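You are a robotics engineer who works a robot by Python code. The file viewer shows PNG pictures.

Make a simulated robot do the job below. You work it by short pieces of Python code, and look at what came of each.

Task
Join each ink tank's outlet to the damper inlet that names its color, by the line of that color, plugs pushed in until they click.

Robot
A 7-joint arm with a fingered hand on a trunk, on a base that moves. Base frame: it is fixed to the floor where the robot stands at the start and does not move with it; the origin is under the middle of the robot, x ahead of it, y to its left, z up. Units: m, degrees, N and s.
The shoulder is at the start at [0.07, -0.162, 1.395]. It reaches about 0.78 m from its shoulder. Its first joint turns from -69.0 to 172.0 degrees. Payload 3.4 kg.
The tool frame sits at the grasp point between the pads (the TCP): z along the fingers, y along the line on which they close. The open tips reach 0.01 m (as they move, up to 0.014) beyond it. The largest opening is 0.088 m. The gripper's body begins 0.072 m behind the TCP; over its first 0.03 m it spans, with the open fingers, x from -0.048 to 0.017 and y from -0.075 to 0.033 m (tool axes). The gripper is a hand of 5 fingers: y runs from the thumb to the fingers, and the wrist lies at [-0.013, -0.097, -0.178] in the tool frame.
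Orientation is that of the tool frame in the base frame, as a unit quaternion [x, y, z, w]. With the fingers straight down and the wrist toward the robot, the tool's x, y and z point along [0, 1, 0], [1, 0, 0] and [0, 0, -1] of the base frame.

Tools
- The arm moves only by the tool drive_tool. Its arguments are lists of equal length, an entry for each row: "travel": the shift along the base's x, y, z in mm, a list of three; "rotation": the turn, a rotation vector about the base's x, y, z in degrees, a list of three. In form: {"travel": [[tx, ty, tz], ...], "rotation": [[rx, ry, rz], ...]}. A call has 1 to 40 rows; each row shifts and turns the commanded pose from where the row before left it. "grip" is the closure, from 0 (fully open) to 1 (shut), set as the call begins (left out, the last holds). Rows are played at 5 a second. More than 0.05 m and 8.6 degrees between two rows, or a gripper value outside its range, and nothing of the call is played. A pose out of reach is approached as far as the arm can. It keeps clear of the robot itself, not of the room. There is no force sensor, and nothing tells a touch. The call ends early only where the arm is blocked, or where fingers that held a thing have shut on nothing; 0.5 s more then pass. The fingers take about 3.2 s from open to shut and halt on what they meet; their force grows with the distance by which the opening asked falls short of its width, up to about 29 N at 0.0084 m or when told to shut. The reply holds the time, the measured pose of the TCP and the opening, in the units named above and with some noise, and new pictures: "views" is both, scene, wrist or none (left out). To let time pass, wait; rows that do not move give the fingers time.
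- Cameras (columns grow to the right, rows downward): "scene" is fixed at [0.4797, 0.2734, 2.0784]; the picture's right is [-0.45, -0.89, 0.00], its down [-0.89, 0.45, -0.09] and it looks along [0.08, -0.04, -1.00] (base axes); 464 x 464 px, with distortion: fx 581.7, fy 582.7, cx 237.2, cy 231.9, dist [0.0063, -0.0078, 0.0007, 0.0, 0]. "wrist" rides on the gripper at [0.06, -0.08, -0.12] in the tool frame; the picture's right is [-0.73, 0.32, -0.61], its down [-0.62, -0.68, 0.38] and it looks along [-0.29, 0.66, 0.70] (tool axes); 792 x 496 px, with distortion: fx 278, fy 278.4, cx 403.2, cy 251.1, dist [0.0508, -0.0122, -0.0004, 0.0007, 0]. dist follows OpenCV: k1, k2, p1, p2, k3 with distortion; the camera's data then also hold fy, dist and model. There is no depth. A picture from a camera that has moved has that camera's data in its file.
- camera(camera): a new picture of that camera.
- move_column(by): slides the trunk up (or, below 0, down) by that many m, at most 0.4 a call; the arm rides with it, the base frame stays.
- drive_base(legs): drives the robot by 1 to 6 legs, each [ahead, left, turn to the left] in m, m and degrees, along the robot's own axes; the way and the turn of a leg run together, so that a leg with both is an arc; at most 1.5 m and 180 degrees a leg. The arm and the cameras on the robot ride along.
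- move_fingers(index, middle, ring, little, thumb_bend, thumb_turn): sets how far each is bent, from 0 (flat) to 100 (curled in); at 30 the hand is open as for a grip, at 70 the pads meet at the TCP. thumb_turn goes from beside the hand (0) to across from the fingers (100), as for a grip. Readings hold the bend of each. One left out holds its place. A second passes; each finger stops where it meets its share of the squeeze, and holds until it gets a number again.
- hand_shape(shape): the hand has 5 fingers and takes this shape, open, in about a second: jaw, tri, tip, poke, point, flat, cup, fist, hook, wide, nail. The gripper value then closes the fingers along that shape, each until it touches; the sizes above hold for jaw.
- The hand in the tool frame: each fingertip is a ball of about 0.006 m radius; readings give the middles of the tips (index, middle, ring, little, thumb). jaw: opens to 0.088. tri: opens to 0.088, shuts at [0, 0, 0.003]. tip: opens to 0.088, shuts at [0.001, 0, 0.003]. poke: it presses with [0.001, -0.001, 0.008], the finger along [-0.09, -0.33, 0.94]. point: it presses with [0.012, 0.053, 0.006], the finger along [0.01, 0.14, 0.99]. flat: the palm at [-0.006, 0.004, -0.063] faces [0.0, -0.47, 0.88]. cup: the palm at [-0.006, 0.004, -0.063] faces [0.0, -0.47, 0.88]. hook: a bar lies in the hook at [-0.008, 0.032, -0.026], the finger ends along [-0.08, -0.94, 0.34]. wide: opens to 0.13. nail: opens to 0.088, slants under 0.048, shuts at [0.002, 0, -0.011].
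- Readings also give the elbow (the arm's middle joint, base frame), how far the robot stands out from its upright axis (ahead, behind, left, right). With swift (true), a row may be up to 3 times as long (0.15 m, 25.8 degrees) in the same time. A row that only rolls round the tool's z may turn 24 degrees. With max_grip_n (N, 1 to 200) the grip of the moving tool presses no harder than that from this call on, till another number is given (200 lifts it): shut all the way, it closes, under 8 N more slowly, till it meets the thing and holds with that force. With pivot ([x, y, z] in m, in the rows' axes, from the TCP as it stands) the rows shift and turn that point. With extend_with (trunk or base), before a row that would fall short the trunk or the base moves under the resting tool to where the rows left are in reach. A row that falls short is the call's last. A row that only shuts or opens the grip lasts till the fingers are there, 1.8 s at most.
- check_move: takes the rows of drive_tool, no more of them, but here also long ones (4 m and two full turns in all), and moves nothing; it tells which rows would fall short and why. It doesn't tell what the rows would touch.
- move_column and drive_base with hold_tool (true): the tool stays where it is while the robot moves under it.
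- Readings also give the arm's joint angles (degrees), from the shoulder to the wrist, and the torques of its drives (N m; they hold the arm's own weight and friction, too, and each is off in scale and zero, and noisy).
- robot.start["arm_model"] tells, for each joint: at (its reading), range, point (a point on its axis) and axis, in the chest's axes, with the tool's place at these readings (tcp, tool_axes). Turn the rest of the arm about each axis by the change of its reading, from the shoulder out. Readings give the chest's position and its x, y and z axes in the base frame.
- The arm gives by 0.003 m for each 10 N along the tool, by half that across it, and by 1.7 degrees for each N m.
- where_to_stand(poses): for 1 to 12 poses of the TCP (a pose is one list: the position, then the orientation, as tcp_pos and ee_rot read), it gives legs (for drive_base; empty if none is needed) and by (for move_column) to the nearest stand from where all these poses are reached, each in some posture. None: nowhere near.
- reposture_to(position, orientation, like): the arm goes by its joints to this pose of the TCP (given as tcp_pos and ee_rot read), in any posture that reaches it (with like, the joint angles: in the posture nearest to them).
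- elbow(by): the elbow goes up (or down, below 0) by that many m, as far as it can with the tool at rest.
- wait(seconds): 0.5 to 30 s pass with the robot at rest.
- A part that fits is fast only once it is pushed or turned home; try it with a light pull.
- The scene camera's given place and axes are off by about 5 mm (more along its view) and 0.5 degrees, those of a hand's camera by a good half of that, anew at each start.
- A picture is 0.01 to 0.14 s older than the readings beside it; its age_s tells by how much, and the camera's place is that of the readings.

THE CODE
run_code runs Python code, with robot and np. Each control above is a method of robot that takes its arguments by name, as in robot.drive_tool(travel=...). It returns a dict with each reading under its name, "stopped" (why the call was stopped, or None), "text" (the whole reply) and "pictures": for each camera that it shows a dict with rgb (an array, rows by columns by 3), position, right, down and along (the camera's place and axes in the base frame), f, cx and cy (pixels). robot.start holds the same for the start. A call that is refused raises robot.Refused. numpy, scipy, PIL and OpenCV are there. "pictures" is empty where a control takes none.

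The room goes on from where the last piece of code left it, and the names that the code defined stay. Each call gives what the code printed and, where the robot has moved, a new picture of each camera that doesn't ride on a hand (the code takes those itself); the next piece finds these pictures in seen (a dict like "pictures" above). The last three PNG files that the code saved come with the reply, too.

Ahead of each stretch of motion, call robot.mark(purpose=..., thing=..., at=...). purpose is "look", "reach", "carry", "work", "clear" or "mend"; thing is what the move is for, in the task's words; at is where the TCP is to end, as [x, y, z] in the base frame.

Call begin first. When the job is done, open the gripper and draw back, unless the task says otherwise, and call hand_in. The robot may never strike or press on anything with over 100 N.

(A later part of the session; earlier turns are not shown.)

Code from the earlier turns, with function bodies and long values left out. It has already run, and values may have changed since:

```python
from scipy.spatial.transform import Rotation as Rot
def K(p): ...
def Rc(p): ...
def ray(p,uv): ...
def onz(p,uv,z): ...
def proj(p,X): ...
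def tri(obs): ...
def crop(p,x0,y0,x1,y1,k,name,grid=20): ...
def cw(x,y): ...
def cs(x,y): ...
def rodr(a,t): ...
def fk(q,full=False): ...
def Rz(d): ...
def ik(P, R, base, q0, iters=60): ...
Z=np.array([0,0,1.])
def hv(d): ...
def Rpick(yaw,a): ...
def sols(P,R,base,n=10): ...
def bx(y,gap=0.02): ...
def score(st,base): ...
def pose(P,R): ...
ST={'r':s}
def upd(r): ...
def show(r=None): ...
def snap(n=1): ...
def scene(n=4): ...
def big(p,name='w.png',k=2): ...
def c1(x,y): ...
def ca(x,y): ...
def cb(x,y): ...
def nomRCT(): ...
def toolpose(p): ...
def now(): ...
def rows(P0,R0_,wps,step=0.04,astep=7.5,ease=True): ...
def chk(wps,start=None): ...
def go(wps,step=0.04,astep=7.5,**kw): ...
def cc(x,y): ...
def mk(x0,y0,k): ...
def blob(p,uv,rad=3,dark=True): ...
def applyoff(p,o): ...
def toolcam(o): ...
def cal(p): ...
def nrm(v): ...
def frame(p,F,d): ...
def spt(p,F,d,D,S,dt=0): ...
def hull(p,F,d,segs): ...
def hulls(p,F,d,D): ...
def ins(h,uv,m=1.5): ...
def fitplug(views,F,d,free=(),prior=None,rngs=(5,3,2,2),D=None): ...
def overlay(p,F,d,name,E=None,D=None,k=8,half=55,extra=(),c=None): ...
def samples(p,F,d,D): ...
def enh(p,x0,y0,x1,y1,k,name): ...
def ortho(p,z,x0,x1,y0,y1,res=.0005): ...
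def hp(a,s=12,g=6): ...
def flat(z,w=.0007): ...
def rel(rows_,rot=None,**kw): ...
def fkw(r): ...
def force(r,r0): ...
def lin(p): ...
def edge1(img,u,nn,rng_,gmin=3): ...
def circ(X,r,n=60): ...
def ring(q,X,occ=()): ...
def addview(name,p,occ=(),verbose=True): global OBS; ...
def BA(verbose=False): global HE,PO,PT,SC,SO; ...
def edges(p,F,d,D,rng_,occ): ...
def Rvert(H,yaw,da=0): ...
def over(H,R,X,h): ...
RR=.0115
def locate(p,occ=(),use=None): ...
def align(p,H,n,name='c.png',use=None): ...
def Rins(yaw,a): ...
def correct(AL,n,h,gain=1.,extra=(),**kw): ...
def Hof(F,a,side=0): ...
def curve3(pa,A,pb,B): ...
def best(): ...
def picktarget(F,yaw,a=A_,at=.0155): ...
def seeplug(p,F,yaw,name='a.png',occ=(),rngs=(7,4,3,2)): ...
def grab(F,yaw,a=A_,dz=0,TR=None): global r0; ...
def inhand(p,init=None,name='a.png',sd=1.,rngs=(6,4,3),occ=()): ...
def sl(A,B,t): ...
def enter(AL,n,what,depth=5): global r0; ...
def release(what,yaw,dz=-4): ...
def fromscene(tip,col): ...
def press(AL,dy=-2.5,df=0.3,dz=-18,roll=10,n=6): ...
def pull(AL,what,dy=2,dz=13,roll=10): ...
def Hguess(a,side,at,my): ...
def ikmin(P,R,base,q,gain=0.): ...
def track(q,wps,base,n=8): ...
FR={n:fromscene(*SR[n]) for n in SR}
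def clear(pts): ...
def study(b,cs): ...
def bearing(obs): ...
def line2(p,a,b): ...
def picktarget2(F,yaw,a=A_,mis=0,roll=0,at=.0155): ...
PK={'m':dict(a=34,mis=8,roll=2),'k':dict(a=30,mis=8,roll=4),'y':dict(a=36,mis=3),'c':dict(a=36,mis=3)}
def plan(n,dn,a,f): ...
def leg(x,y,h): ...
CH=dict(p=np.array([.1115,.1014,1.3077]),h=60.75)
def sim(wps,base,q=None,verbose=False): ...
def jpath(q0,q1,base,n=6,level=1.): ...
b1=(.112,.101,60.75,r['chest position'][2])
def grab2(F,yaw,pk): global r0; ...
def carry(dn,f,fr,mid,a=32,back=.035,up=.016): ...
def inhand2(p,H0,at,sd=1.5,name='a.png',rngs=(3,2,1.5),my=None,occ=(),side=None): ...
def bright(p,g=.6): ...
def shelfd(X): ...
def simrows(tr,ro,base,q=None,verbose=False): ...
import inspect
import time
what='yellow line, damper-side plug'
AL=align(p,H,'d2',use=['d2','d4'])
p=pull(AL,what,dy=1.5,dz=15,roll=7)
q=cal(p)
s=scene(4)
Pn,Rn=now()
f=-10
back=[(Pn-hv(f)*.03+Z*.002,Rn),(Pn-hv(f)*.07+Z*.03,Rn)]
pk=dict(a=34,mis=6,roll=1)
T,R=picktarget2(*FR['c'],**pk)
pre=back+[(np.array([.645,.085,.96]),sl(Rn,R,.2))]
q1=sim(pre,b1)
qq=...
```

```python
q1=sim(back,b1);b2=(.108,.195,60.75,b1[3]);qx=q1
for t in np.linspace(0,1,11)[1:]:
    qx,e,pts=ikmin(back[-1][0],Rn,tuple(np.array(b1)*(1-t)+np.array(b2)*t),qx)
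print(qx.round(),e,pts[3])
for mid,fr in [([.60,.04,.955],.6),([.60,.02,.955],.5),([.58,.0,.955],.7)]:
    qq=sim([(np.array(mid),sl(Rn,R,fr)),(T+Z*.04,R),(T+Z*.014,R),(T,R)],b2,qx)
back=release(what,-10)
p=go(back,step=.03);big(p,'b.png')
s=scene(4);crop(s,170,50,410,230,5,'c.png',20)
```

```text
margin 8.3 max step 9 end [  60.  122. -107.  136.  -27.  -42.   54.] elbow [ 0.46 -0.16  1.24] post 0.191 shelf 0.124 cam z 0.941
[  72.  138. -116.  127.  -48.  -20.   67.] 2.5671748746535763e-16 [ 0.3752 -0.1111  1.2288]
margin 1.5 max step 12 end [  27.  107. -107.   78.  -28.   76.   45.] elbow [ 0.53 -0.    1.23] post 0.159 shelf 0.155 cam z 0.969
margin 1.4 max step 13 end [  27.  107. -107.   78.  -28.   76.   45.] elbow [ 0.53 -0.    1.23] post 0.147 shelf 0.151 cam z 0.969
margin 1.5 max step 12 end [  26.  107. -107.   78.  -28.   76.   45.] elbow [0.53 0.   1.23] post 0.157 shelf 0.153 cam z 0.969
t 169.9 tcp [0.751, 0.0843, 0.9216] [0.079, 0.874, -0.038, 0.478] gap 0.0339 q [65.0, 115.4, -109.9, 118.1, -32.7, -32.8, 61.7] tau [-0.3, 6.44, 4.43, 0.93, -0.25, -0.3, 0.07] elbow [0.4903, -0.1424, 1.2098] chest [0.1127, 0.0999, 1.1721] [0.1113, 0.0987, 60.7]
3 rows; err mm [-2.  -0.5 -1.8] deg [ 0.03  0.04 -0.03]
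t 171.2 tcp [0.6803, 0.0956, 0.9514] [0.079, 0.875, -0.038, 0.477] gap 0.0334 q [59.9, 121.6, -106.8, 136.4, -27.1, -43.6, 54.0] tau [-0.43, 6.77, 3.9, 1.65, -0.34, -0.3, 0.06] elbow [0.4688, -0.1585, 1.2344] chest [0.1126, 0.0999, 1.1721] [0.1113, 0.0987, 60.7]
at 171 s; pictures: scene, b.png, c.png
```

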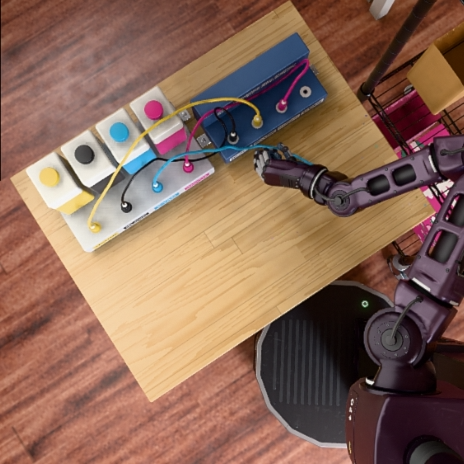

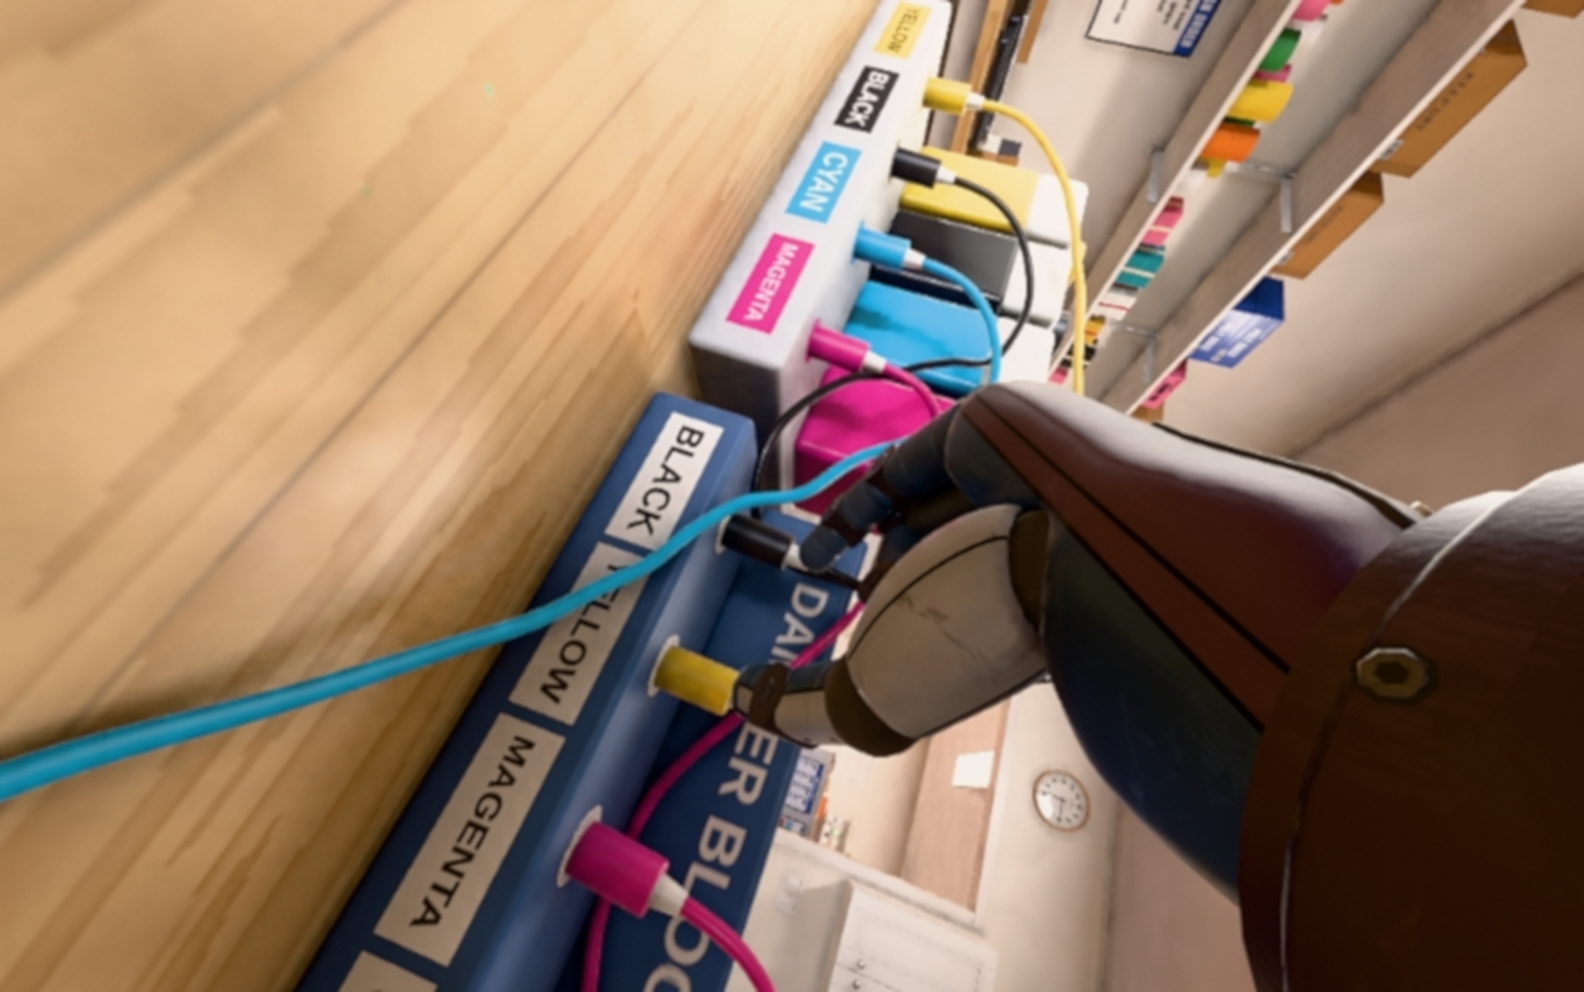

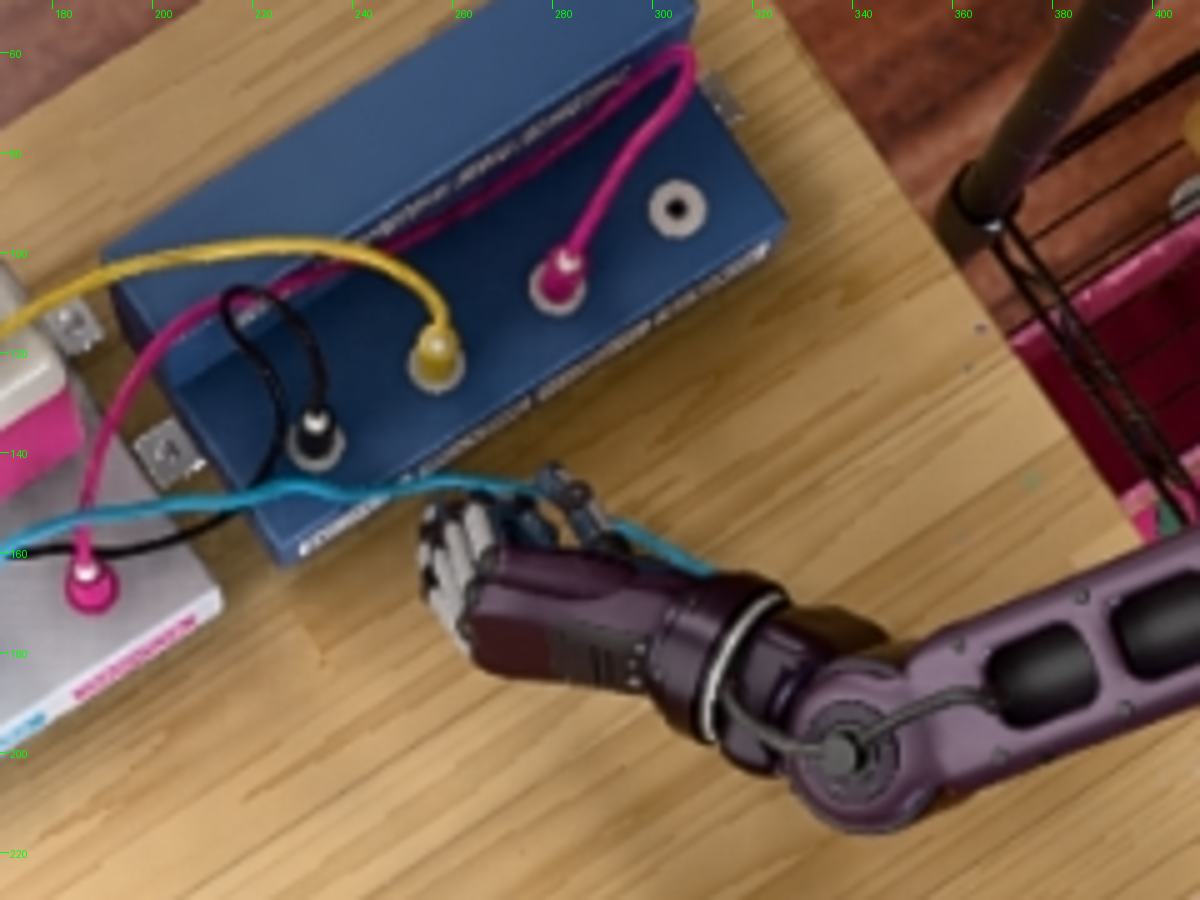

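```python
Pn,Rn=now();q1=np.array(ST['r']['joint angles'])
for y,h in [(.195,60.75),(.195,55),(.18,55),(.21,55),(.2,50)]:
    b2=(.108,y,h,b1[3]);qx=q1
    for t in np.linspace(0,1,11)[1:]:
        qx,e,pts=ikmin(Pn,Rn,tuple(np.array(b1)*(1-t)+np.array(b2)*t),qx)
    print('BASE',b2,qx.round(),pts[3])
    qq=sim([(np.array([.60,.04,.955]),sl(Rn,R,.6)),(T+Z*.04,R),(T+Z*.014,R),(T,R)],b2,qx)
    f4=-18;Re=Rins(f4,33);Te=over(Hguess(33,2,.0155,-.0006),Re,PT['d4'],0)
    for mid,fr in [([.62,.0,.96],.5),([.62,.04,.96],.5)]:
        sim([(T+Z*.025,R),(np.array(mid),sl(R,Re,fr)),(Te-hv(f4)*.025+Z*.018,Re),(Te,Re),(Te-Z*.02,Rot.from_rotvec(hv(f4)*.16).as_matrix()@Re)],b2,qq)
print(bx(.195,0),bx(.1,0))
```

```text
BASE (0.108, 0.195, 60.75, 1.1734) [  72.  138. -117.  126.  -49.  -21.   68.] [ 0.3773 -0.1105  1.2282]
margin 1.3 max step 12 end [  27.  107. -107.   78.  -28.   76.   45.] elbow [ 0.53 -0.    1.23] post 0.16 shelf 0.155 cam z 0.965
margin 3.4 max step 11 end [ 104.  143. -120.   88.   -9.   15.   20.] elbow [ 0.35 -0.11  1.1 ] post 0.133 shelf 0.153 cam z 0.915
margin 3.3 max step 11 end [ 106.  144. -119.   88.  -15.   15.   25.] elbow [ 0.35 -0.11  1.1 ] post 0.133 shelf 0.153 cam z 0.915
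BASE (0.108, 0.195, 55, 1.1734) [  68.  130. -113.  128.  -43.  -25.   63.] [ 0.3908 -0.1215  1.2301]
margin 1.9 max step 11 end [ 13. 105. -87.  81. -32.  77.  51.] elbow [ 0.52 -0.02  1.23] post 0.158 shelf 0.144 cam z 0.965
margin 3.2 max step 12 end [ 107.  137. -122.   91.  -13.   12.   24.] elbow [ 0.35 -0.13  1.1 ] post 0.121 shelf 0.139 cam z 0.915
margin 3.2 max step 12 end [ 108.  138. -122.   91.  -18.   12.   29.] elbow [ 0.35 -0.13  1.1 ] post 0.121 shelf 0.14 cam z 0.915
BASE (0.108, 0.18, 55, 1.1734) [  66.  127. -111.  130.  -40.  -28.   61.] [ 0.4049 -0.1298  1.2331]
margin 3.5 max step 11 end [ 10. 105. -83.  83. -31.  76.  53.] elbow [ 0.52 -0.03  1.23] post 0.161 shelf 0.134 cam z 0.965
margin 4.3 max step 12 end [ 107.  137. -123.   93.  -16.    9.   27.] elbow [ 0.35 -0.14  1.1 ] post 0.112 shelf 0.126 cam z 0.915
margin 4.3 max step 13 end [ 108.  137. -123.   93.  -21.    9.   32.] elbow [ 0.35 -0.14  1.09] post 0.113 shelf 0.127 cam z 0.915
BASE (0.108, 0.21, 55, 1.1734) [  71.  132. -114.  126.  -47.  -21.   65.] [ 0.3758 -0.113   1.2248]
margin 0.5 max step 11 end [ 16. 105. -91.  78. -31.  78.  48.] elbow [ 0.52 -0.01  1.22] post 0.157 shelf 0.155 cam z 0.965
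margin 2.2 max step 12 end [ 106.  137. -122.   88.   -9.   15.   21.] elbow [ 0.35 -0.12  1.1 ] post 0.132 shelf 0.152 cam z 0.915
margin 2.2 max step 12 end [ 107.  138. -121.   88.  -15.   15.   25.] elbow [ 0.35 -0.12  1.1 ] post 0.131 shelf 0.152 cam z 0.915
BASE (0.108, 0.2, 50, 1.1734) [  65.  123. -109.  128.  -39.  -26.   60.] [ 0.3953 -0.1284  1.2275]
margin 1.5 max step 11 end [ -2. 104. -68.  81. -34.  78.  54.] elbow [ 0.52 -0.03  1.22] post 0.156 shelf 0.139 cam z 0.965
margin 2.8 max step 14 end [ 108.  131. -125.   92.   -8.   10.   20.] elbow [ 0.35 -0.14  1.1 ] post 0.116 shelf 0.132 cam z 0.915
margin 2.8 max step 14 end [ 109.  132. -125.   92.  -14.   10.   25.] elbow [ 0.35 -0.14  1.1 ] post 0.116 shelf 0.133 cam z 0.915
0.12018005627142925 0.1313399914040141
at 171 s; pictures: none, as the robot has not moved
```

```python
what='cyan line, damper-side plug'
robot.mark(purpose='reach',thing=what,at=T.tolist())
r=upd(robot.drive_base(legs=[leg(.104,.185,60.7)],hold_tool=True));print(r['stopped']);show()
ch=r['chest'] if 'chest' in r else None
print([k for k in r.keys()])
s=scene(4);crop(s,250,110,430,250,6,'c.png',10)
```

```text
None
t 173.4 tcp [0.6825, 0.0966, 0.9498] [0.078, 0.875, -0.037, 0.477] gap 0.0334 q [70.3, 136.2, -115.9, 127.7, -46.0, -23.5, 65.4] tau [-2.85, 5.31, 4.27, 1.14, -0.23, -0.26, 0.08] elbow [0.3849, -0.1157, 1.2287] chest [0.1043, 0.1862, 1.1729] [0.1009, 0.1891, 60.9]
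['stopped', 'text', 'time_s', 'tcp_pos', 'ee_rot', 'finger_gap', 'shape', 'bend', 'fingertips', 'joint angles', 'joint torques', 'elbow', 'trunk travel left (down, up)', 'robot x, y, heading', 'stands out', 'chest position', 'chest axes', 'pictures']
at 173 s; pictures: scene, c.png
```

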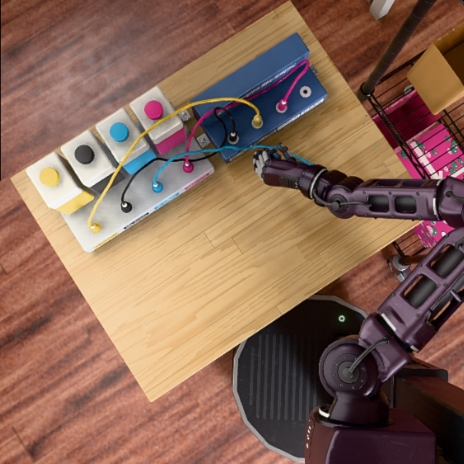

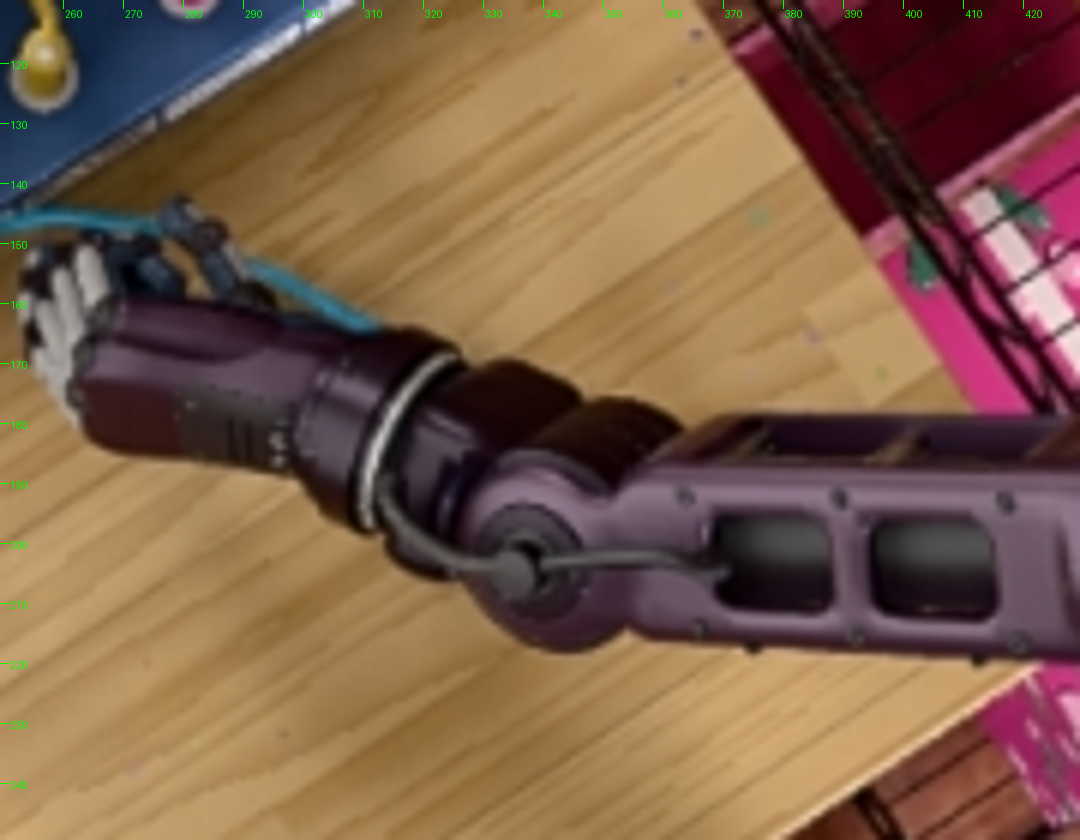

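```python
b2=(.103,.188,60.9,1.173);Pn,Rn=now()
PK['c']=dict(a=33.5,mis=7,roll=2);T,R=picktarget2(*FR['c'],**PK['c'])
w=[(np.array([.60,.04,.955]),sl(Rn,R,.55)),(T+Z*.038+np.array([.008,.012,0]),sl(Rn,R,.96)),(T+Z*.02,R)]
sim(w,b2);c=chk(w+[(T,R)])
if 'would fall short' not in c['text']:
    p=go(w)
    time.sleep(.4);p=snap(4);big(p,'b.png')
    F,yaw=seeplug(p,*FR['c'])
```

```text
margin 3.1 max step 12 end [  29.  111. -104.   82.  -32.   77.   49.] elbow [ 0.51 -0.01  1.25] post 0.161 shelf 0.15 cam z 0.967
every row is in reach
fingertips at the last pose, as now bent (base frame): [[0.506, -0.048, 0.866], [0.544, -0.043, 0.899], [0.557, -0.034, 0.897], [0.564, -0.026, 0.895], [0.539, -0.079, 0.867]]
14 rows; err mm [0.  2.  0.4] deg [ 0.15 -0.06  0.02]
t 177.4 tcp [0.524, -0.0604, 0.889] [-0.378, 0.88, -0.13, -0.257] gap 0.0334 q [22.3, 111.8, -100.1, 84.9, -29.7, 75.0, 48.0] tau [-0.88, 15.01, 1.47, -1.97, -0.04, 0.78, 0.06] elbow [0.5182, -0.0098, 1.2499] chest [0.1054, 0.1841, 1.1707] [0.1009, 0.1889, 60.9]
plug [ 0.5125 -0.0745  0.8697] -140.7 0.05 42
at 177 s; pictures: scene, b.png, a.png
```

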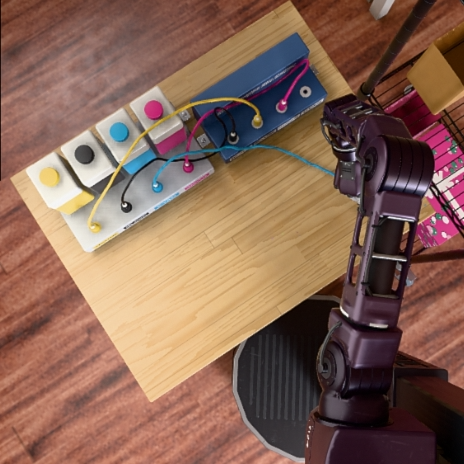

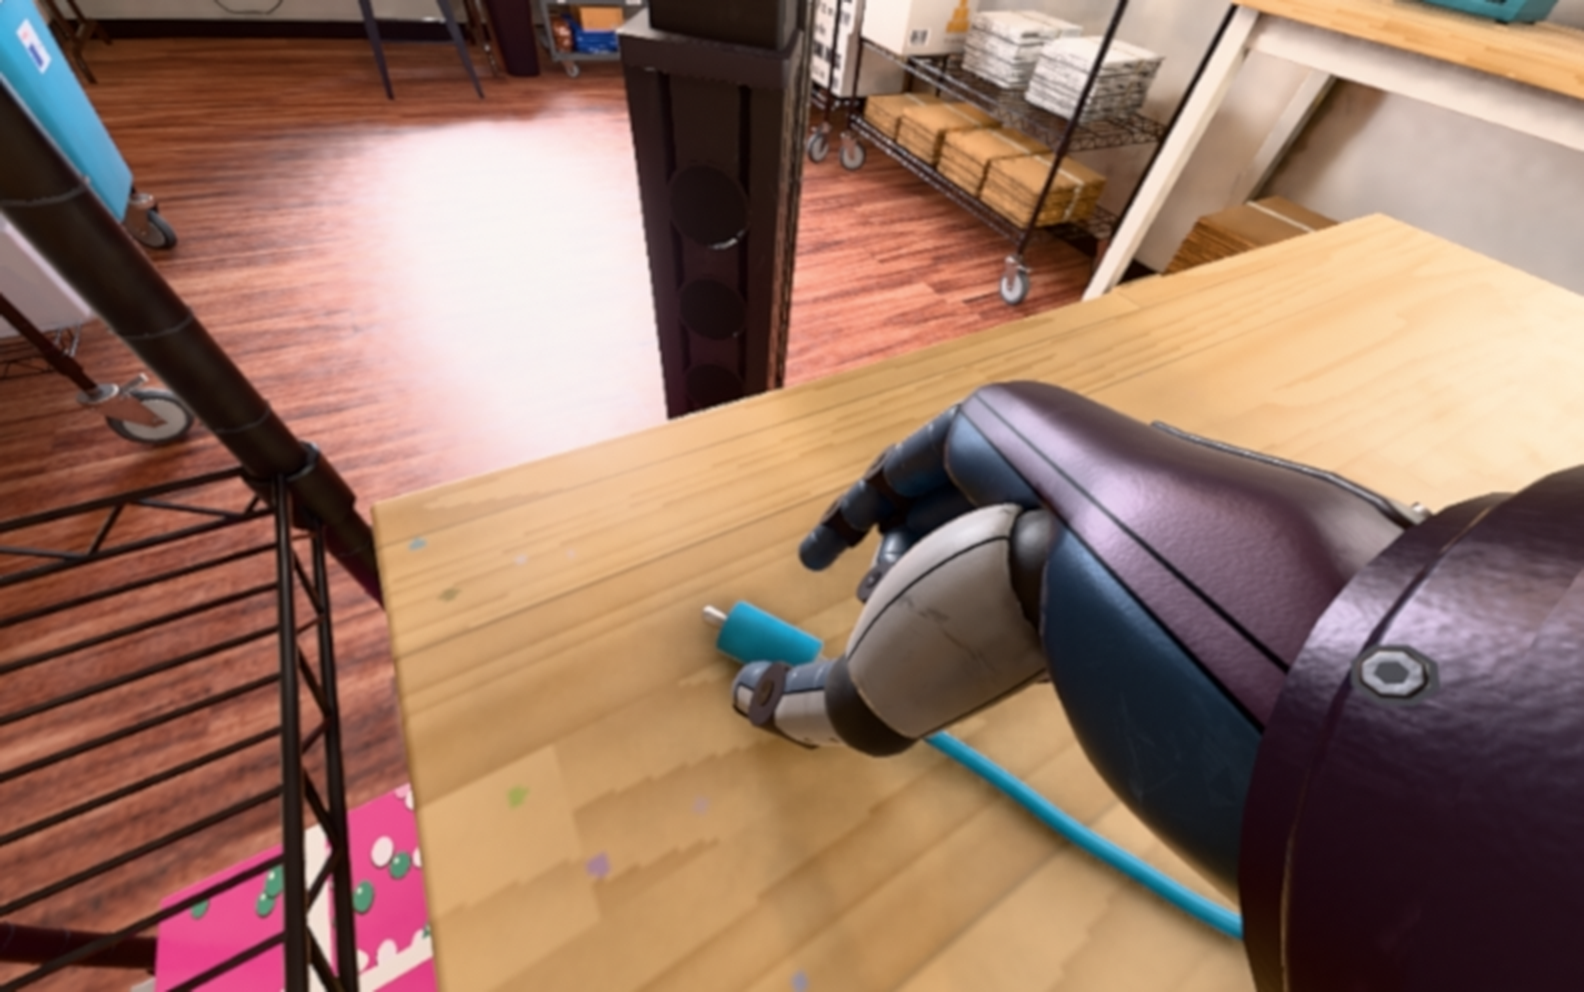

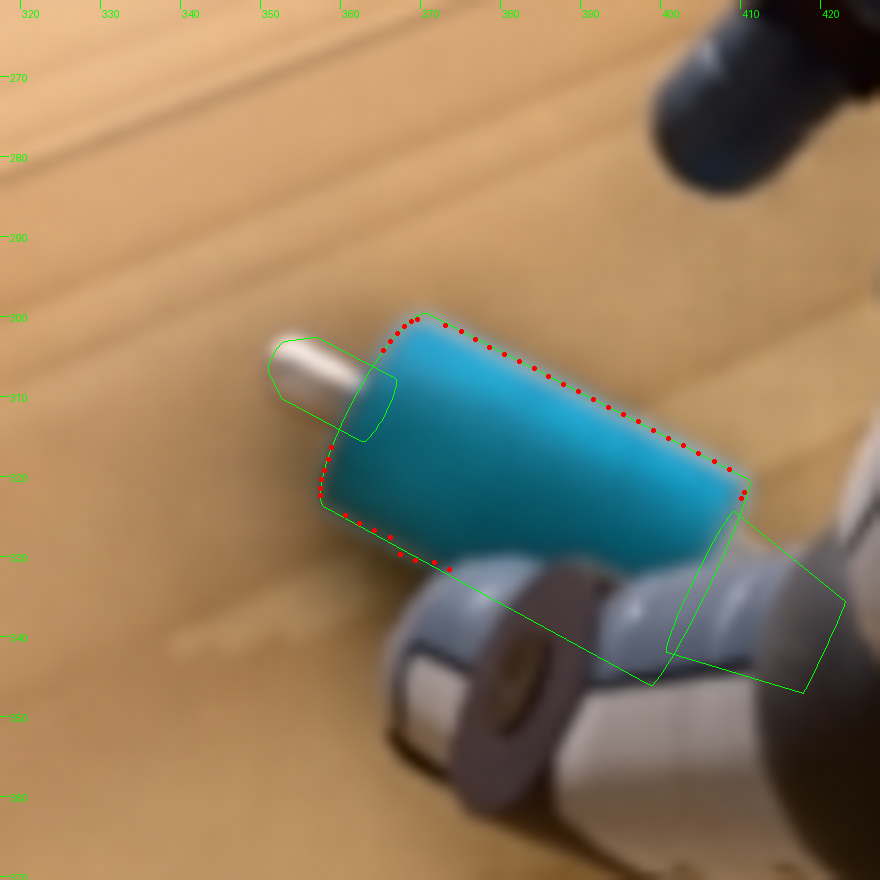

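```python
PK['c']=dict(a=33.5,mis=6,roll=2)
p=grab2(F,yaw,PK['c'])
print(np.linalg.norm(p['tips'][0]-p['tips'][4]))
time.sleep(.4);p=snap(3)
H=inhand2(p,Hguess(34,3,.0155,-.0006),.0155,side=3)
```

```text
[  1.2611  -2.3748 -20.2633] force [-0.6166  1.1244  7.2435] [0.5241, -0.0649, 0.8698]
t 180.2 tcp [0.5243, -0.0632, 0.8697] [-0.365, 0.885, -0.124, -0.262] gap 0.0108 q [22.8, 108.0, -103.0, 80.7, -26.9, 74.8, 46.4] tau [-0.49, 14.7, 1.44, -2.21, -0.17, -0.63, -0.05] elbow [0.5273, -0.0074, 1.2352] chest [0.1034, 0.1856, 1.1714] [0.1009, 0.1889, 60.9]
cam tcp [ 0.5242 -0.0637  0.8708] fk [ 0.5302 -0.1476  0.8737] tips [0.0013, 0.0129, 0.003] [0.0003, -0.0111, 0.0032] [63.0, 97.0, 98.0, 99.0, 66.0, 100.0]
force [-1.8771  1.8236  7.1621]
0.024021656895393373
in hand F [15.   1.6  9.5] a 30.1 side 4.1 pinch at 15.1 e 0.10 40
at 180 s; pictures: scene, a.png
```

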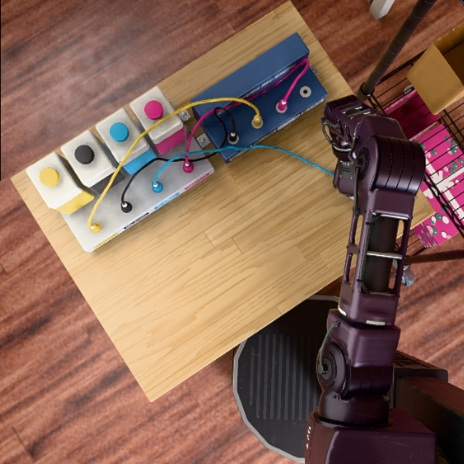

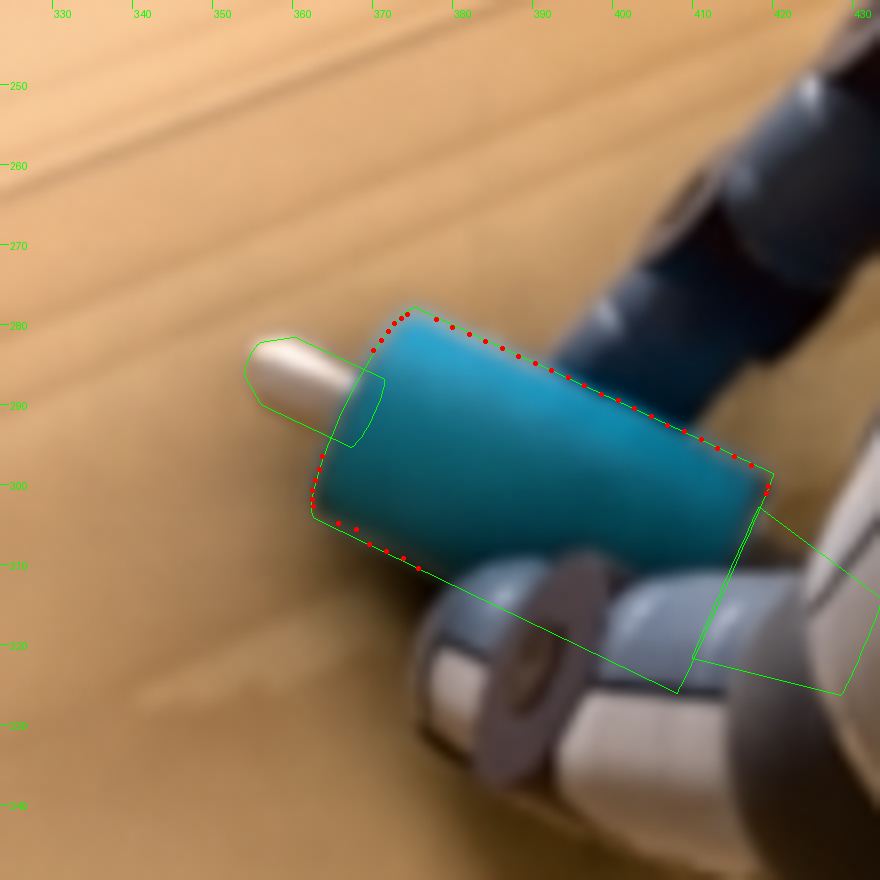

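```python
P,R=now()
for f4,fr,mid in [(-18,.5,[.62,.0,.96]),(-18,.4,[.62,-.01,.955]),(-15,.5,[.61,-.01,.955]),(-20,.6,[.62,.0,.96])]:
    w,w2=carry('d4',f4,fr,mid,a=32,back=.025,up=.018);w=[(P+Z*.006,R)]+w
    sim(w+w2,b2)
```

```text
margin 3.9 max step 11 end [ 106.  143. -120.   88.   -9.   14.   19.] elbow [ 0.35 -0.12  1.1 ] post 0.127 shelf 0.148 cam z 0.912
margin 3.9 max step 11 end [ 106.  143. -120.   88.   -8.   14.   19.] elbow [ 0.35 -0.12  1.1 ] post 0.127 shelf 0.15 cam z 0.912
margin 3.9 max step 11 end [ 105.  142. -121.   86.   -3.   19.   14.] elbow [ 0.35 -0.12  1.1 ] post 0.126 shelf 0.148 cam z 0.912
margin 3.4 max step 12 end [ 107.  144. -120.   90.  -10.   11.   21.] elbow [ 0.35 -0.12  1.09] post 0.127 shelf 0.146 cam z 0.912
at 180 s; pictures: none, as the robot has not moved
```

```python
CH['h']=60.9;CH['p']=np.array([.103,.187,1.172])
f4=-17;w,w2=carry('d4',f4,.45,[.62,-.01,.958],a=32,back=.025,up=.018);w=[(P+Z*.006,R)]+w
sim(w+w2,b2);c=chk(w+w2)
if 'would fall short' not in c['text']:
    robot.mark(purpose='carry',thing=what,at=w2[0][0].tolist())
    p=go(w,max_grip_n=20)
    time.sleep(.5);p=snap(4);big(p,'b.png');print(p['tips'][[0,4]])
    H=inhand2(p,Hguess(32,3,.0152,-.0003),.0152,side=3)
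    AL=align(p,H,'d4',use=['d4'])
```

```text
margin 4.0 max step 11 end [ 106.  143. -120.   87.   -7.   16.   17.] elbow [ 0.35 -0.12  1.1 ] post 0.127 shelf 0.149 cam z 0.912
every row is in reach
fingertips at the last pose, as now bent (base frame): [[0.771, -0.022, 0.911], [0.73, -0.032, 0.94], [0.731, -0.038, 0.954], [0.731, -0.04, 0.964], [0.764, -0.045, 0.908]]
15 rows; err mm [ 1.2 -0.8 -2.7] deg [-0.15  0.03 -0.32]
t 183.8 tcp [0.7424, -0.0288, 0.9479] [0.131, 0.864, -0.074, 0.481] gap 0.0103 q [88.7, 143.7, -114.2, 103.1, -14.8, 2.9, 28.9] tau [-5.06, 1.17, 5.75, 1.28, 0.02, 0.06, 0.07] elbow [0.3408, -0.1333, 1.1658] chest [0.105, 0.1852, 1.171] [0.1009, 0.1889, 60.9]
[[ 0.0007  0.012   0.0036]
 [-0.0002 -0.0107  0.0022]]
in hand F [13.9  1.6 10.5] a 35.9 side 4.6 pinch at 14.8 e 0.16 39
rings ['d4'] corr [0.08 0.12 0.  ] [-0.  0. -0.] res [0. 0.]
tip - socket mm [-20.    7.7  16.2] lean deg [5.  3.1]
at 184 s; pictures: scene, b.png, a.png, c.png
```

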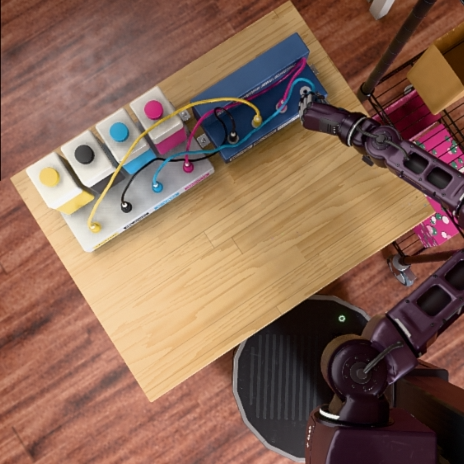

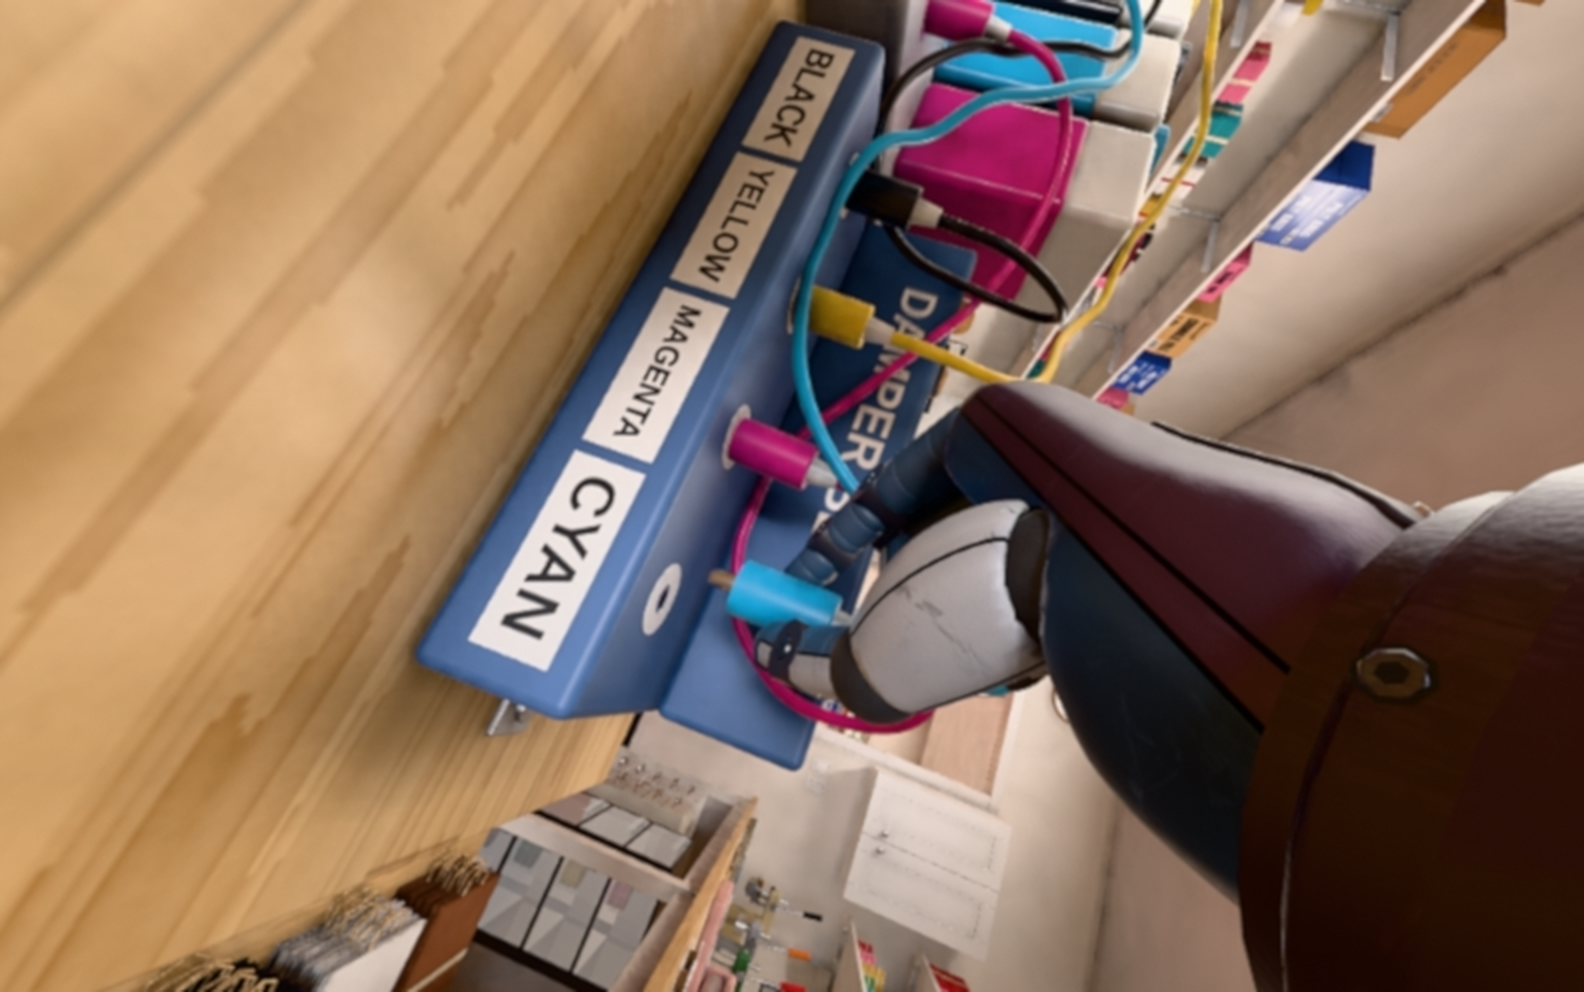

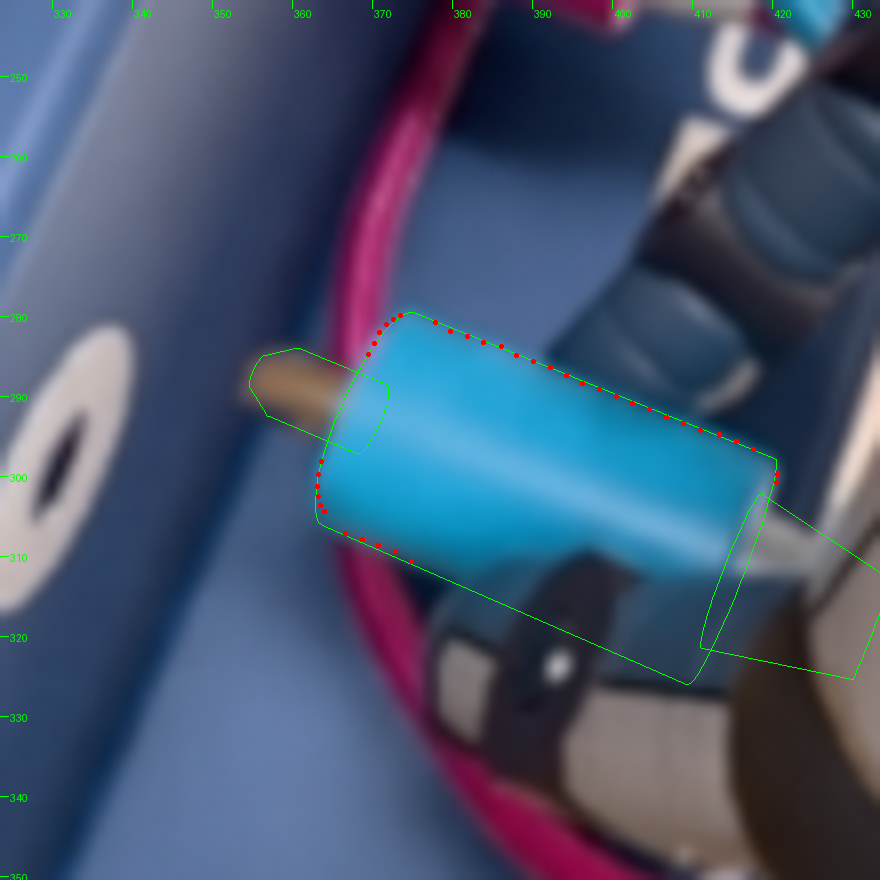

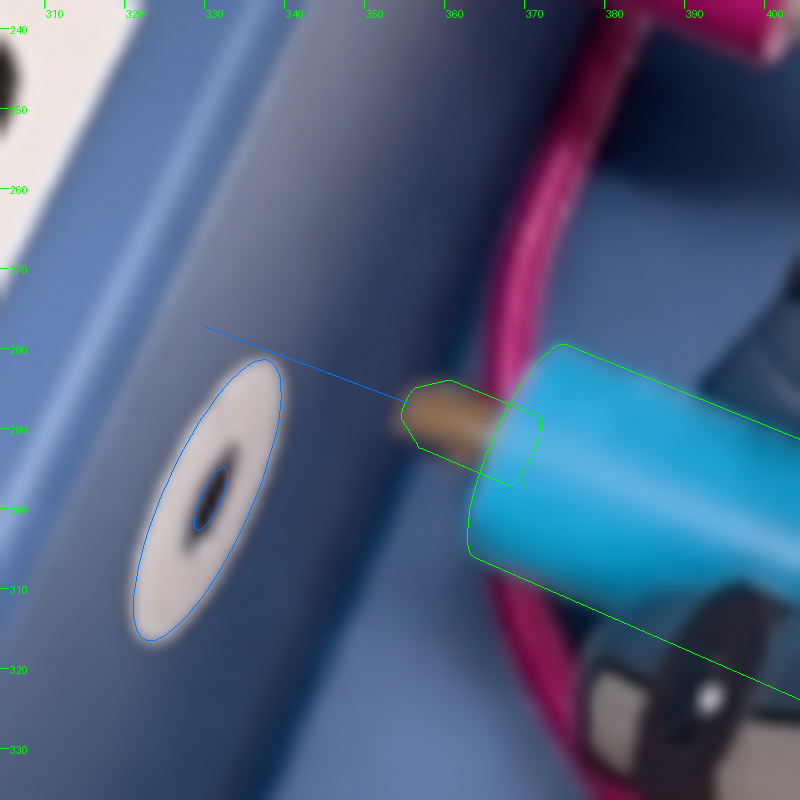

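```python
H=inhand2(p,H,.0148,side=3,sd=.8)
R=Rvert(Hguess(33.5,2,.0148,.0005),f4);T=over(H,R,PT['d4'],.0045)+(toolpose(p)[0]-AL[0])
p=go([(T,R)],step=.014)
time.sleep(.5);p=snap(4)
H=inhand2(p,H,.0148,side=3,sd=.8)
AL=align(p,H,'d4',use=['d4']);big(p,'b.png')
```

```text
in hand F [14.2  1.2 10.1] a 34.5 side 3.6 pinch at 14.8 e 0.12 39
2 rows; err mm [-0.6 -1.3 -1.1] deg [ 0.13 -0.07 -0.16]
t 184.7 tcp [0.7619, -0.0357, 0.9356] [0.123, 0.872, -0.085, 0.465] gap 0.0103 q [88.4, 138.8, -115.3, 96.2, -13.9, 5.2, 29.5] tau [-4.59, 1.2, 5.57, 1.05, 0.04, -0.01, 0.07] elbow [0.3665, -0.126, 1.1687] chest [0.1051, 0.1851, 1.171] [0.1009, 0.1889, 60.9]
in hand F [14.1  1.1 10.2] a 34.8 side 3.6 pinch at 14.8 e 0.14 39
rings ['d4'] corr [ 0.4  -0.56  0.14] [0.01 0.01 0.  ] res [ 0.01 -0.02]
tip - socket mm [-0.6 -0.6  3.4] lean deg [1.8 1.3]
at 185 s; pictures: scene, a.png, c.png, b.png
```

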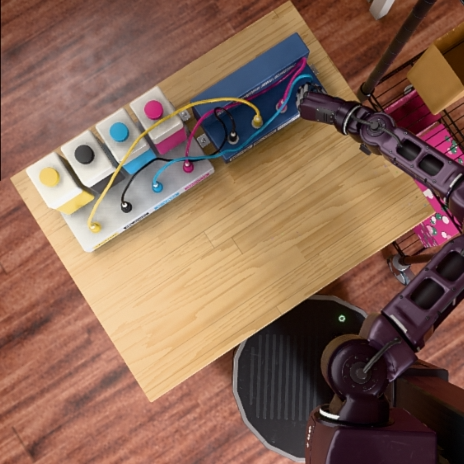

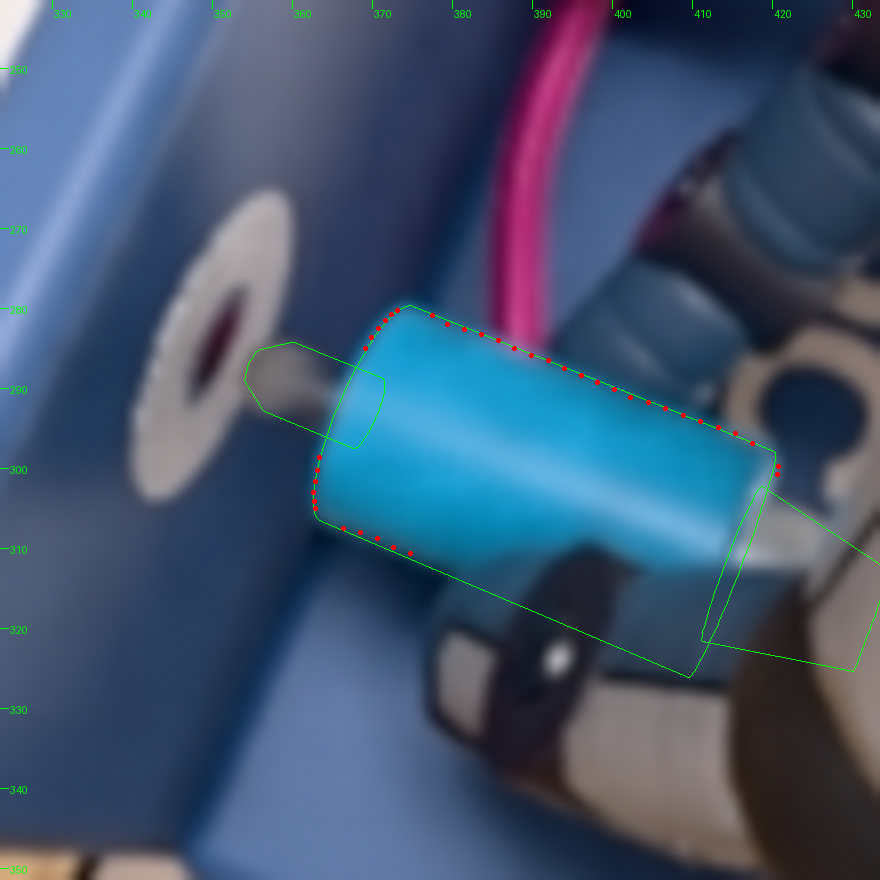

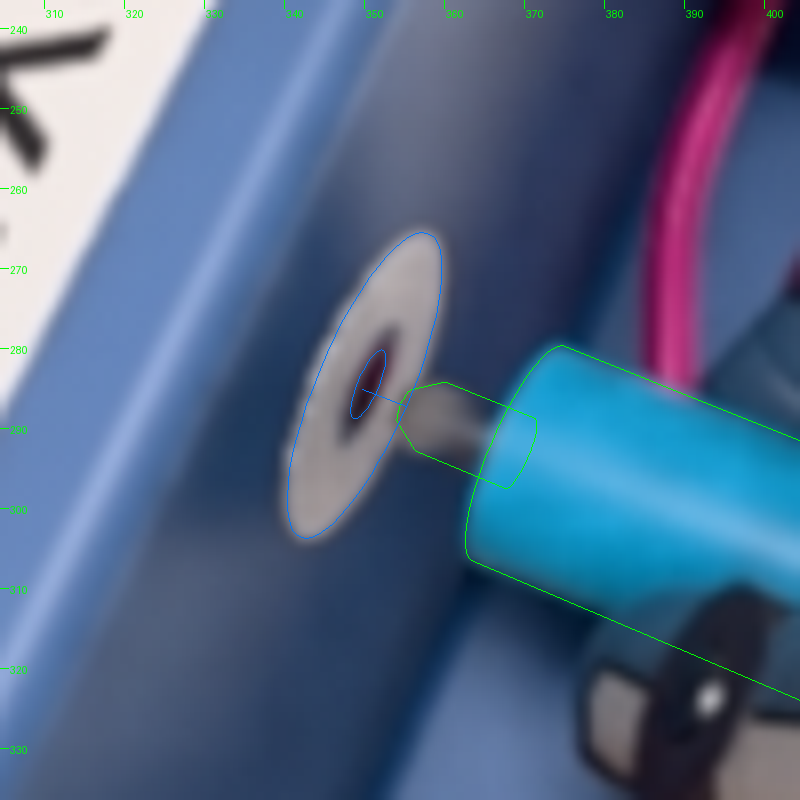

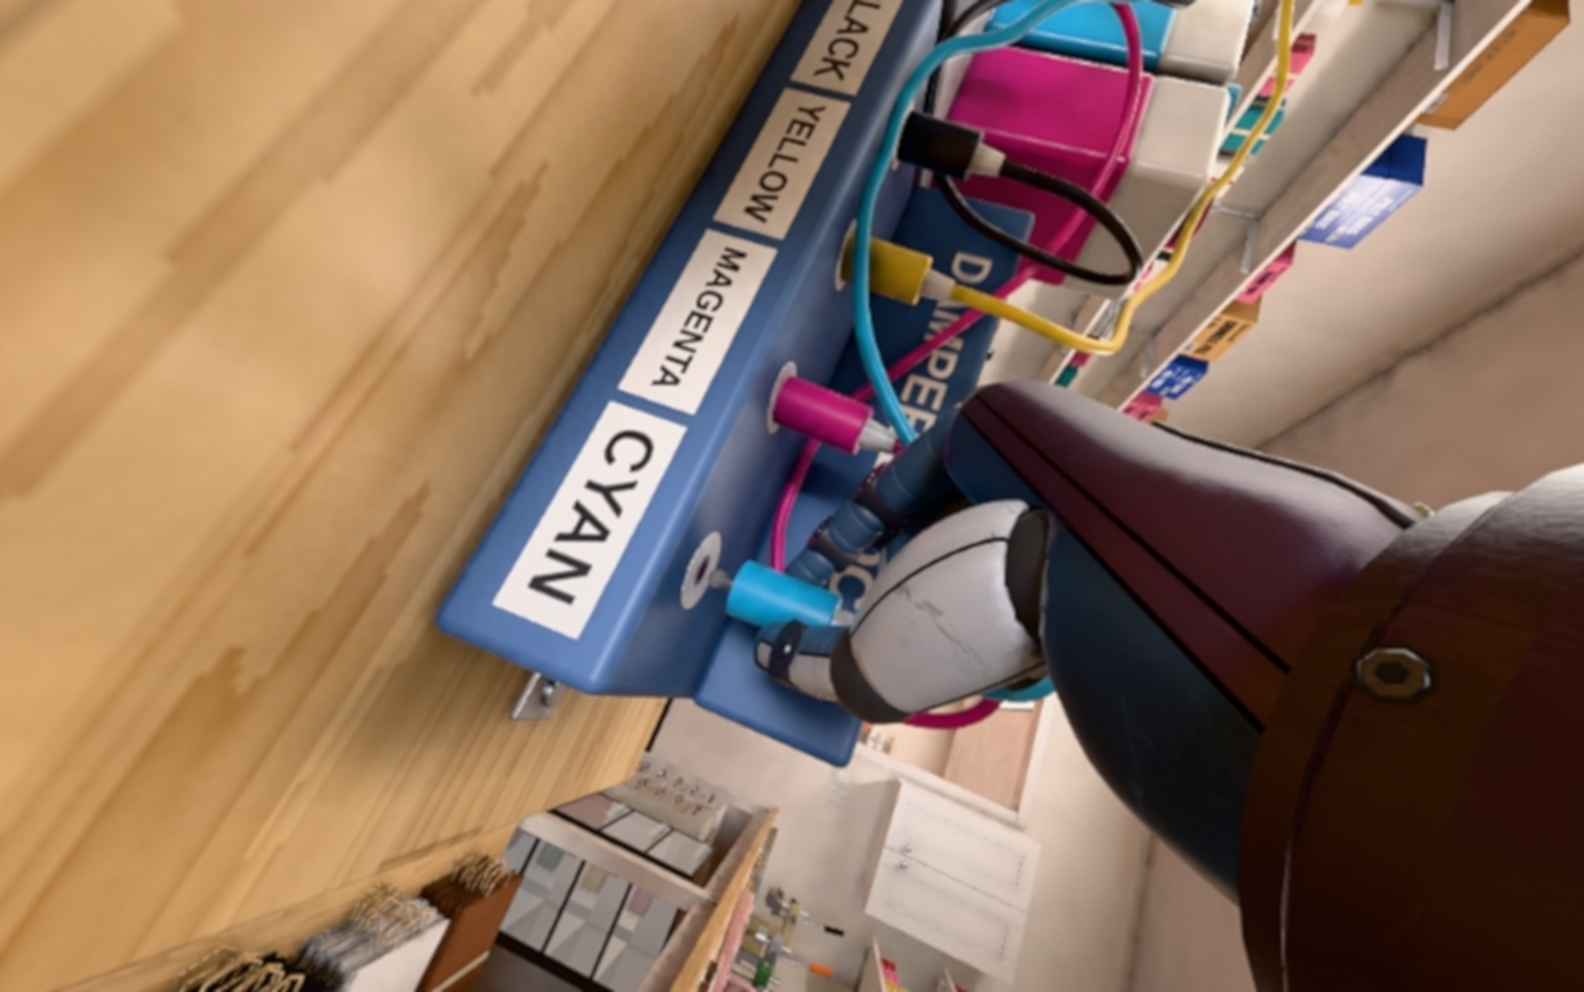

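```python
p=enter(AL,'d4',what)
time.sleep(.4);p=snap(4);crop(p,320,240,440,360,8,'a.png',10)
H2=inhand2(p,H,.0143,side=1,sd=3,name='b.png')
A2=align(p,H2,'d4',use=['d4'])
```

```text
t 186.1 tcp [0.7625, -0.0326, 0.9288] [0.124, 0.872, -0.085, 0.466] gap 0.0103 q [89.9, 138.4, -116.6, 95.8, -14.3, 4.7, 29.0] tau [-4.29, -0.16, 4.3, 0.84, 0.09, 0.3, 0.13] elbow [0.3674, -0.128, 1.1605] chest [0.1046, 0.1852, 1.171] [0.1009, 0.1889, 60.9]
cam tcp [ 0.7637 -0.0319  0.9298] fk [ 0.7602 -0.029   0.9318] tips [0.0002, 0.0123, 0.0037] [-0.0015, -0.0112, 0.0025] [63.0, 100.0, 100.0, 100.0, 66.0, 100.0]
force [-2.9623 -1.3202  4.9621]
in hand F [12.8 -0.2  9.9] a 34.2 side -0.8 pinch at 13.5 e 0.15 37
rings ['d4'] corr [-0.3  -0.4   0.01] [ 0.01 -0.01  0.  ] res [-0.01 -0.01]
tip - socket mm [ 0.   0.1 -1.8] lean deg [-0.1 -2.9]
at 186 s; pictures: scene, a.png, b.png, c.png
```

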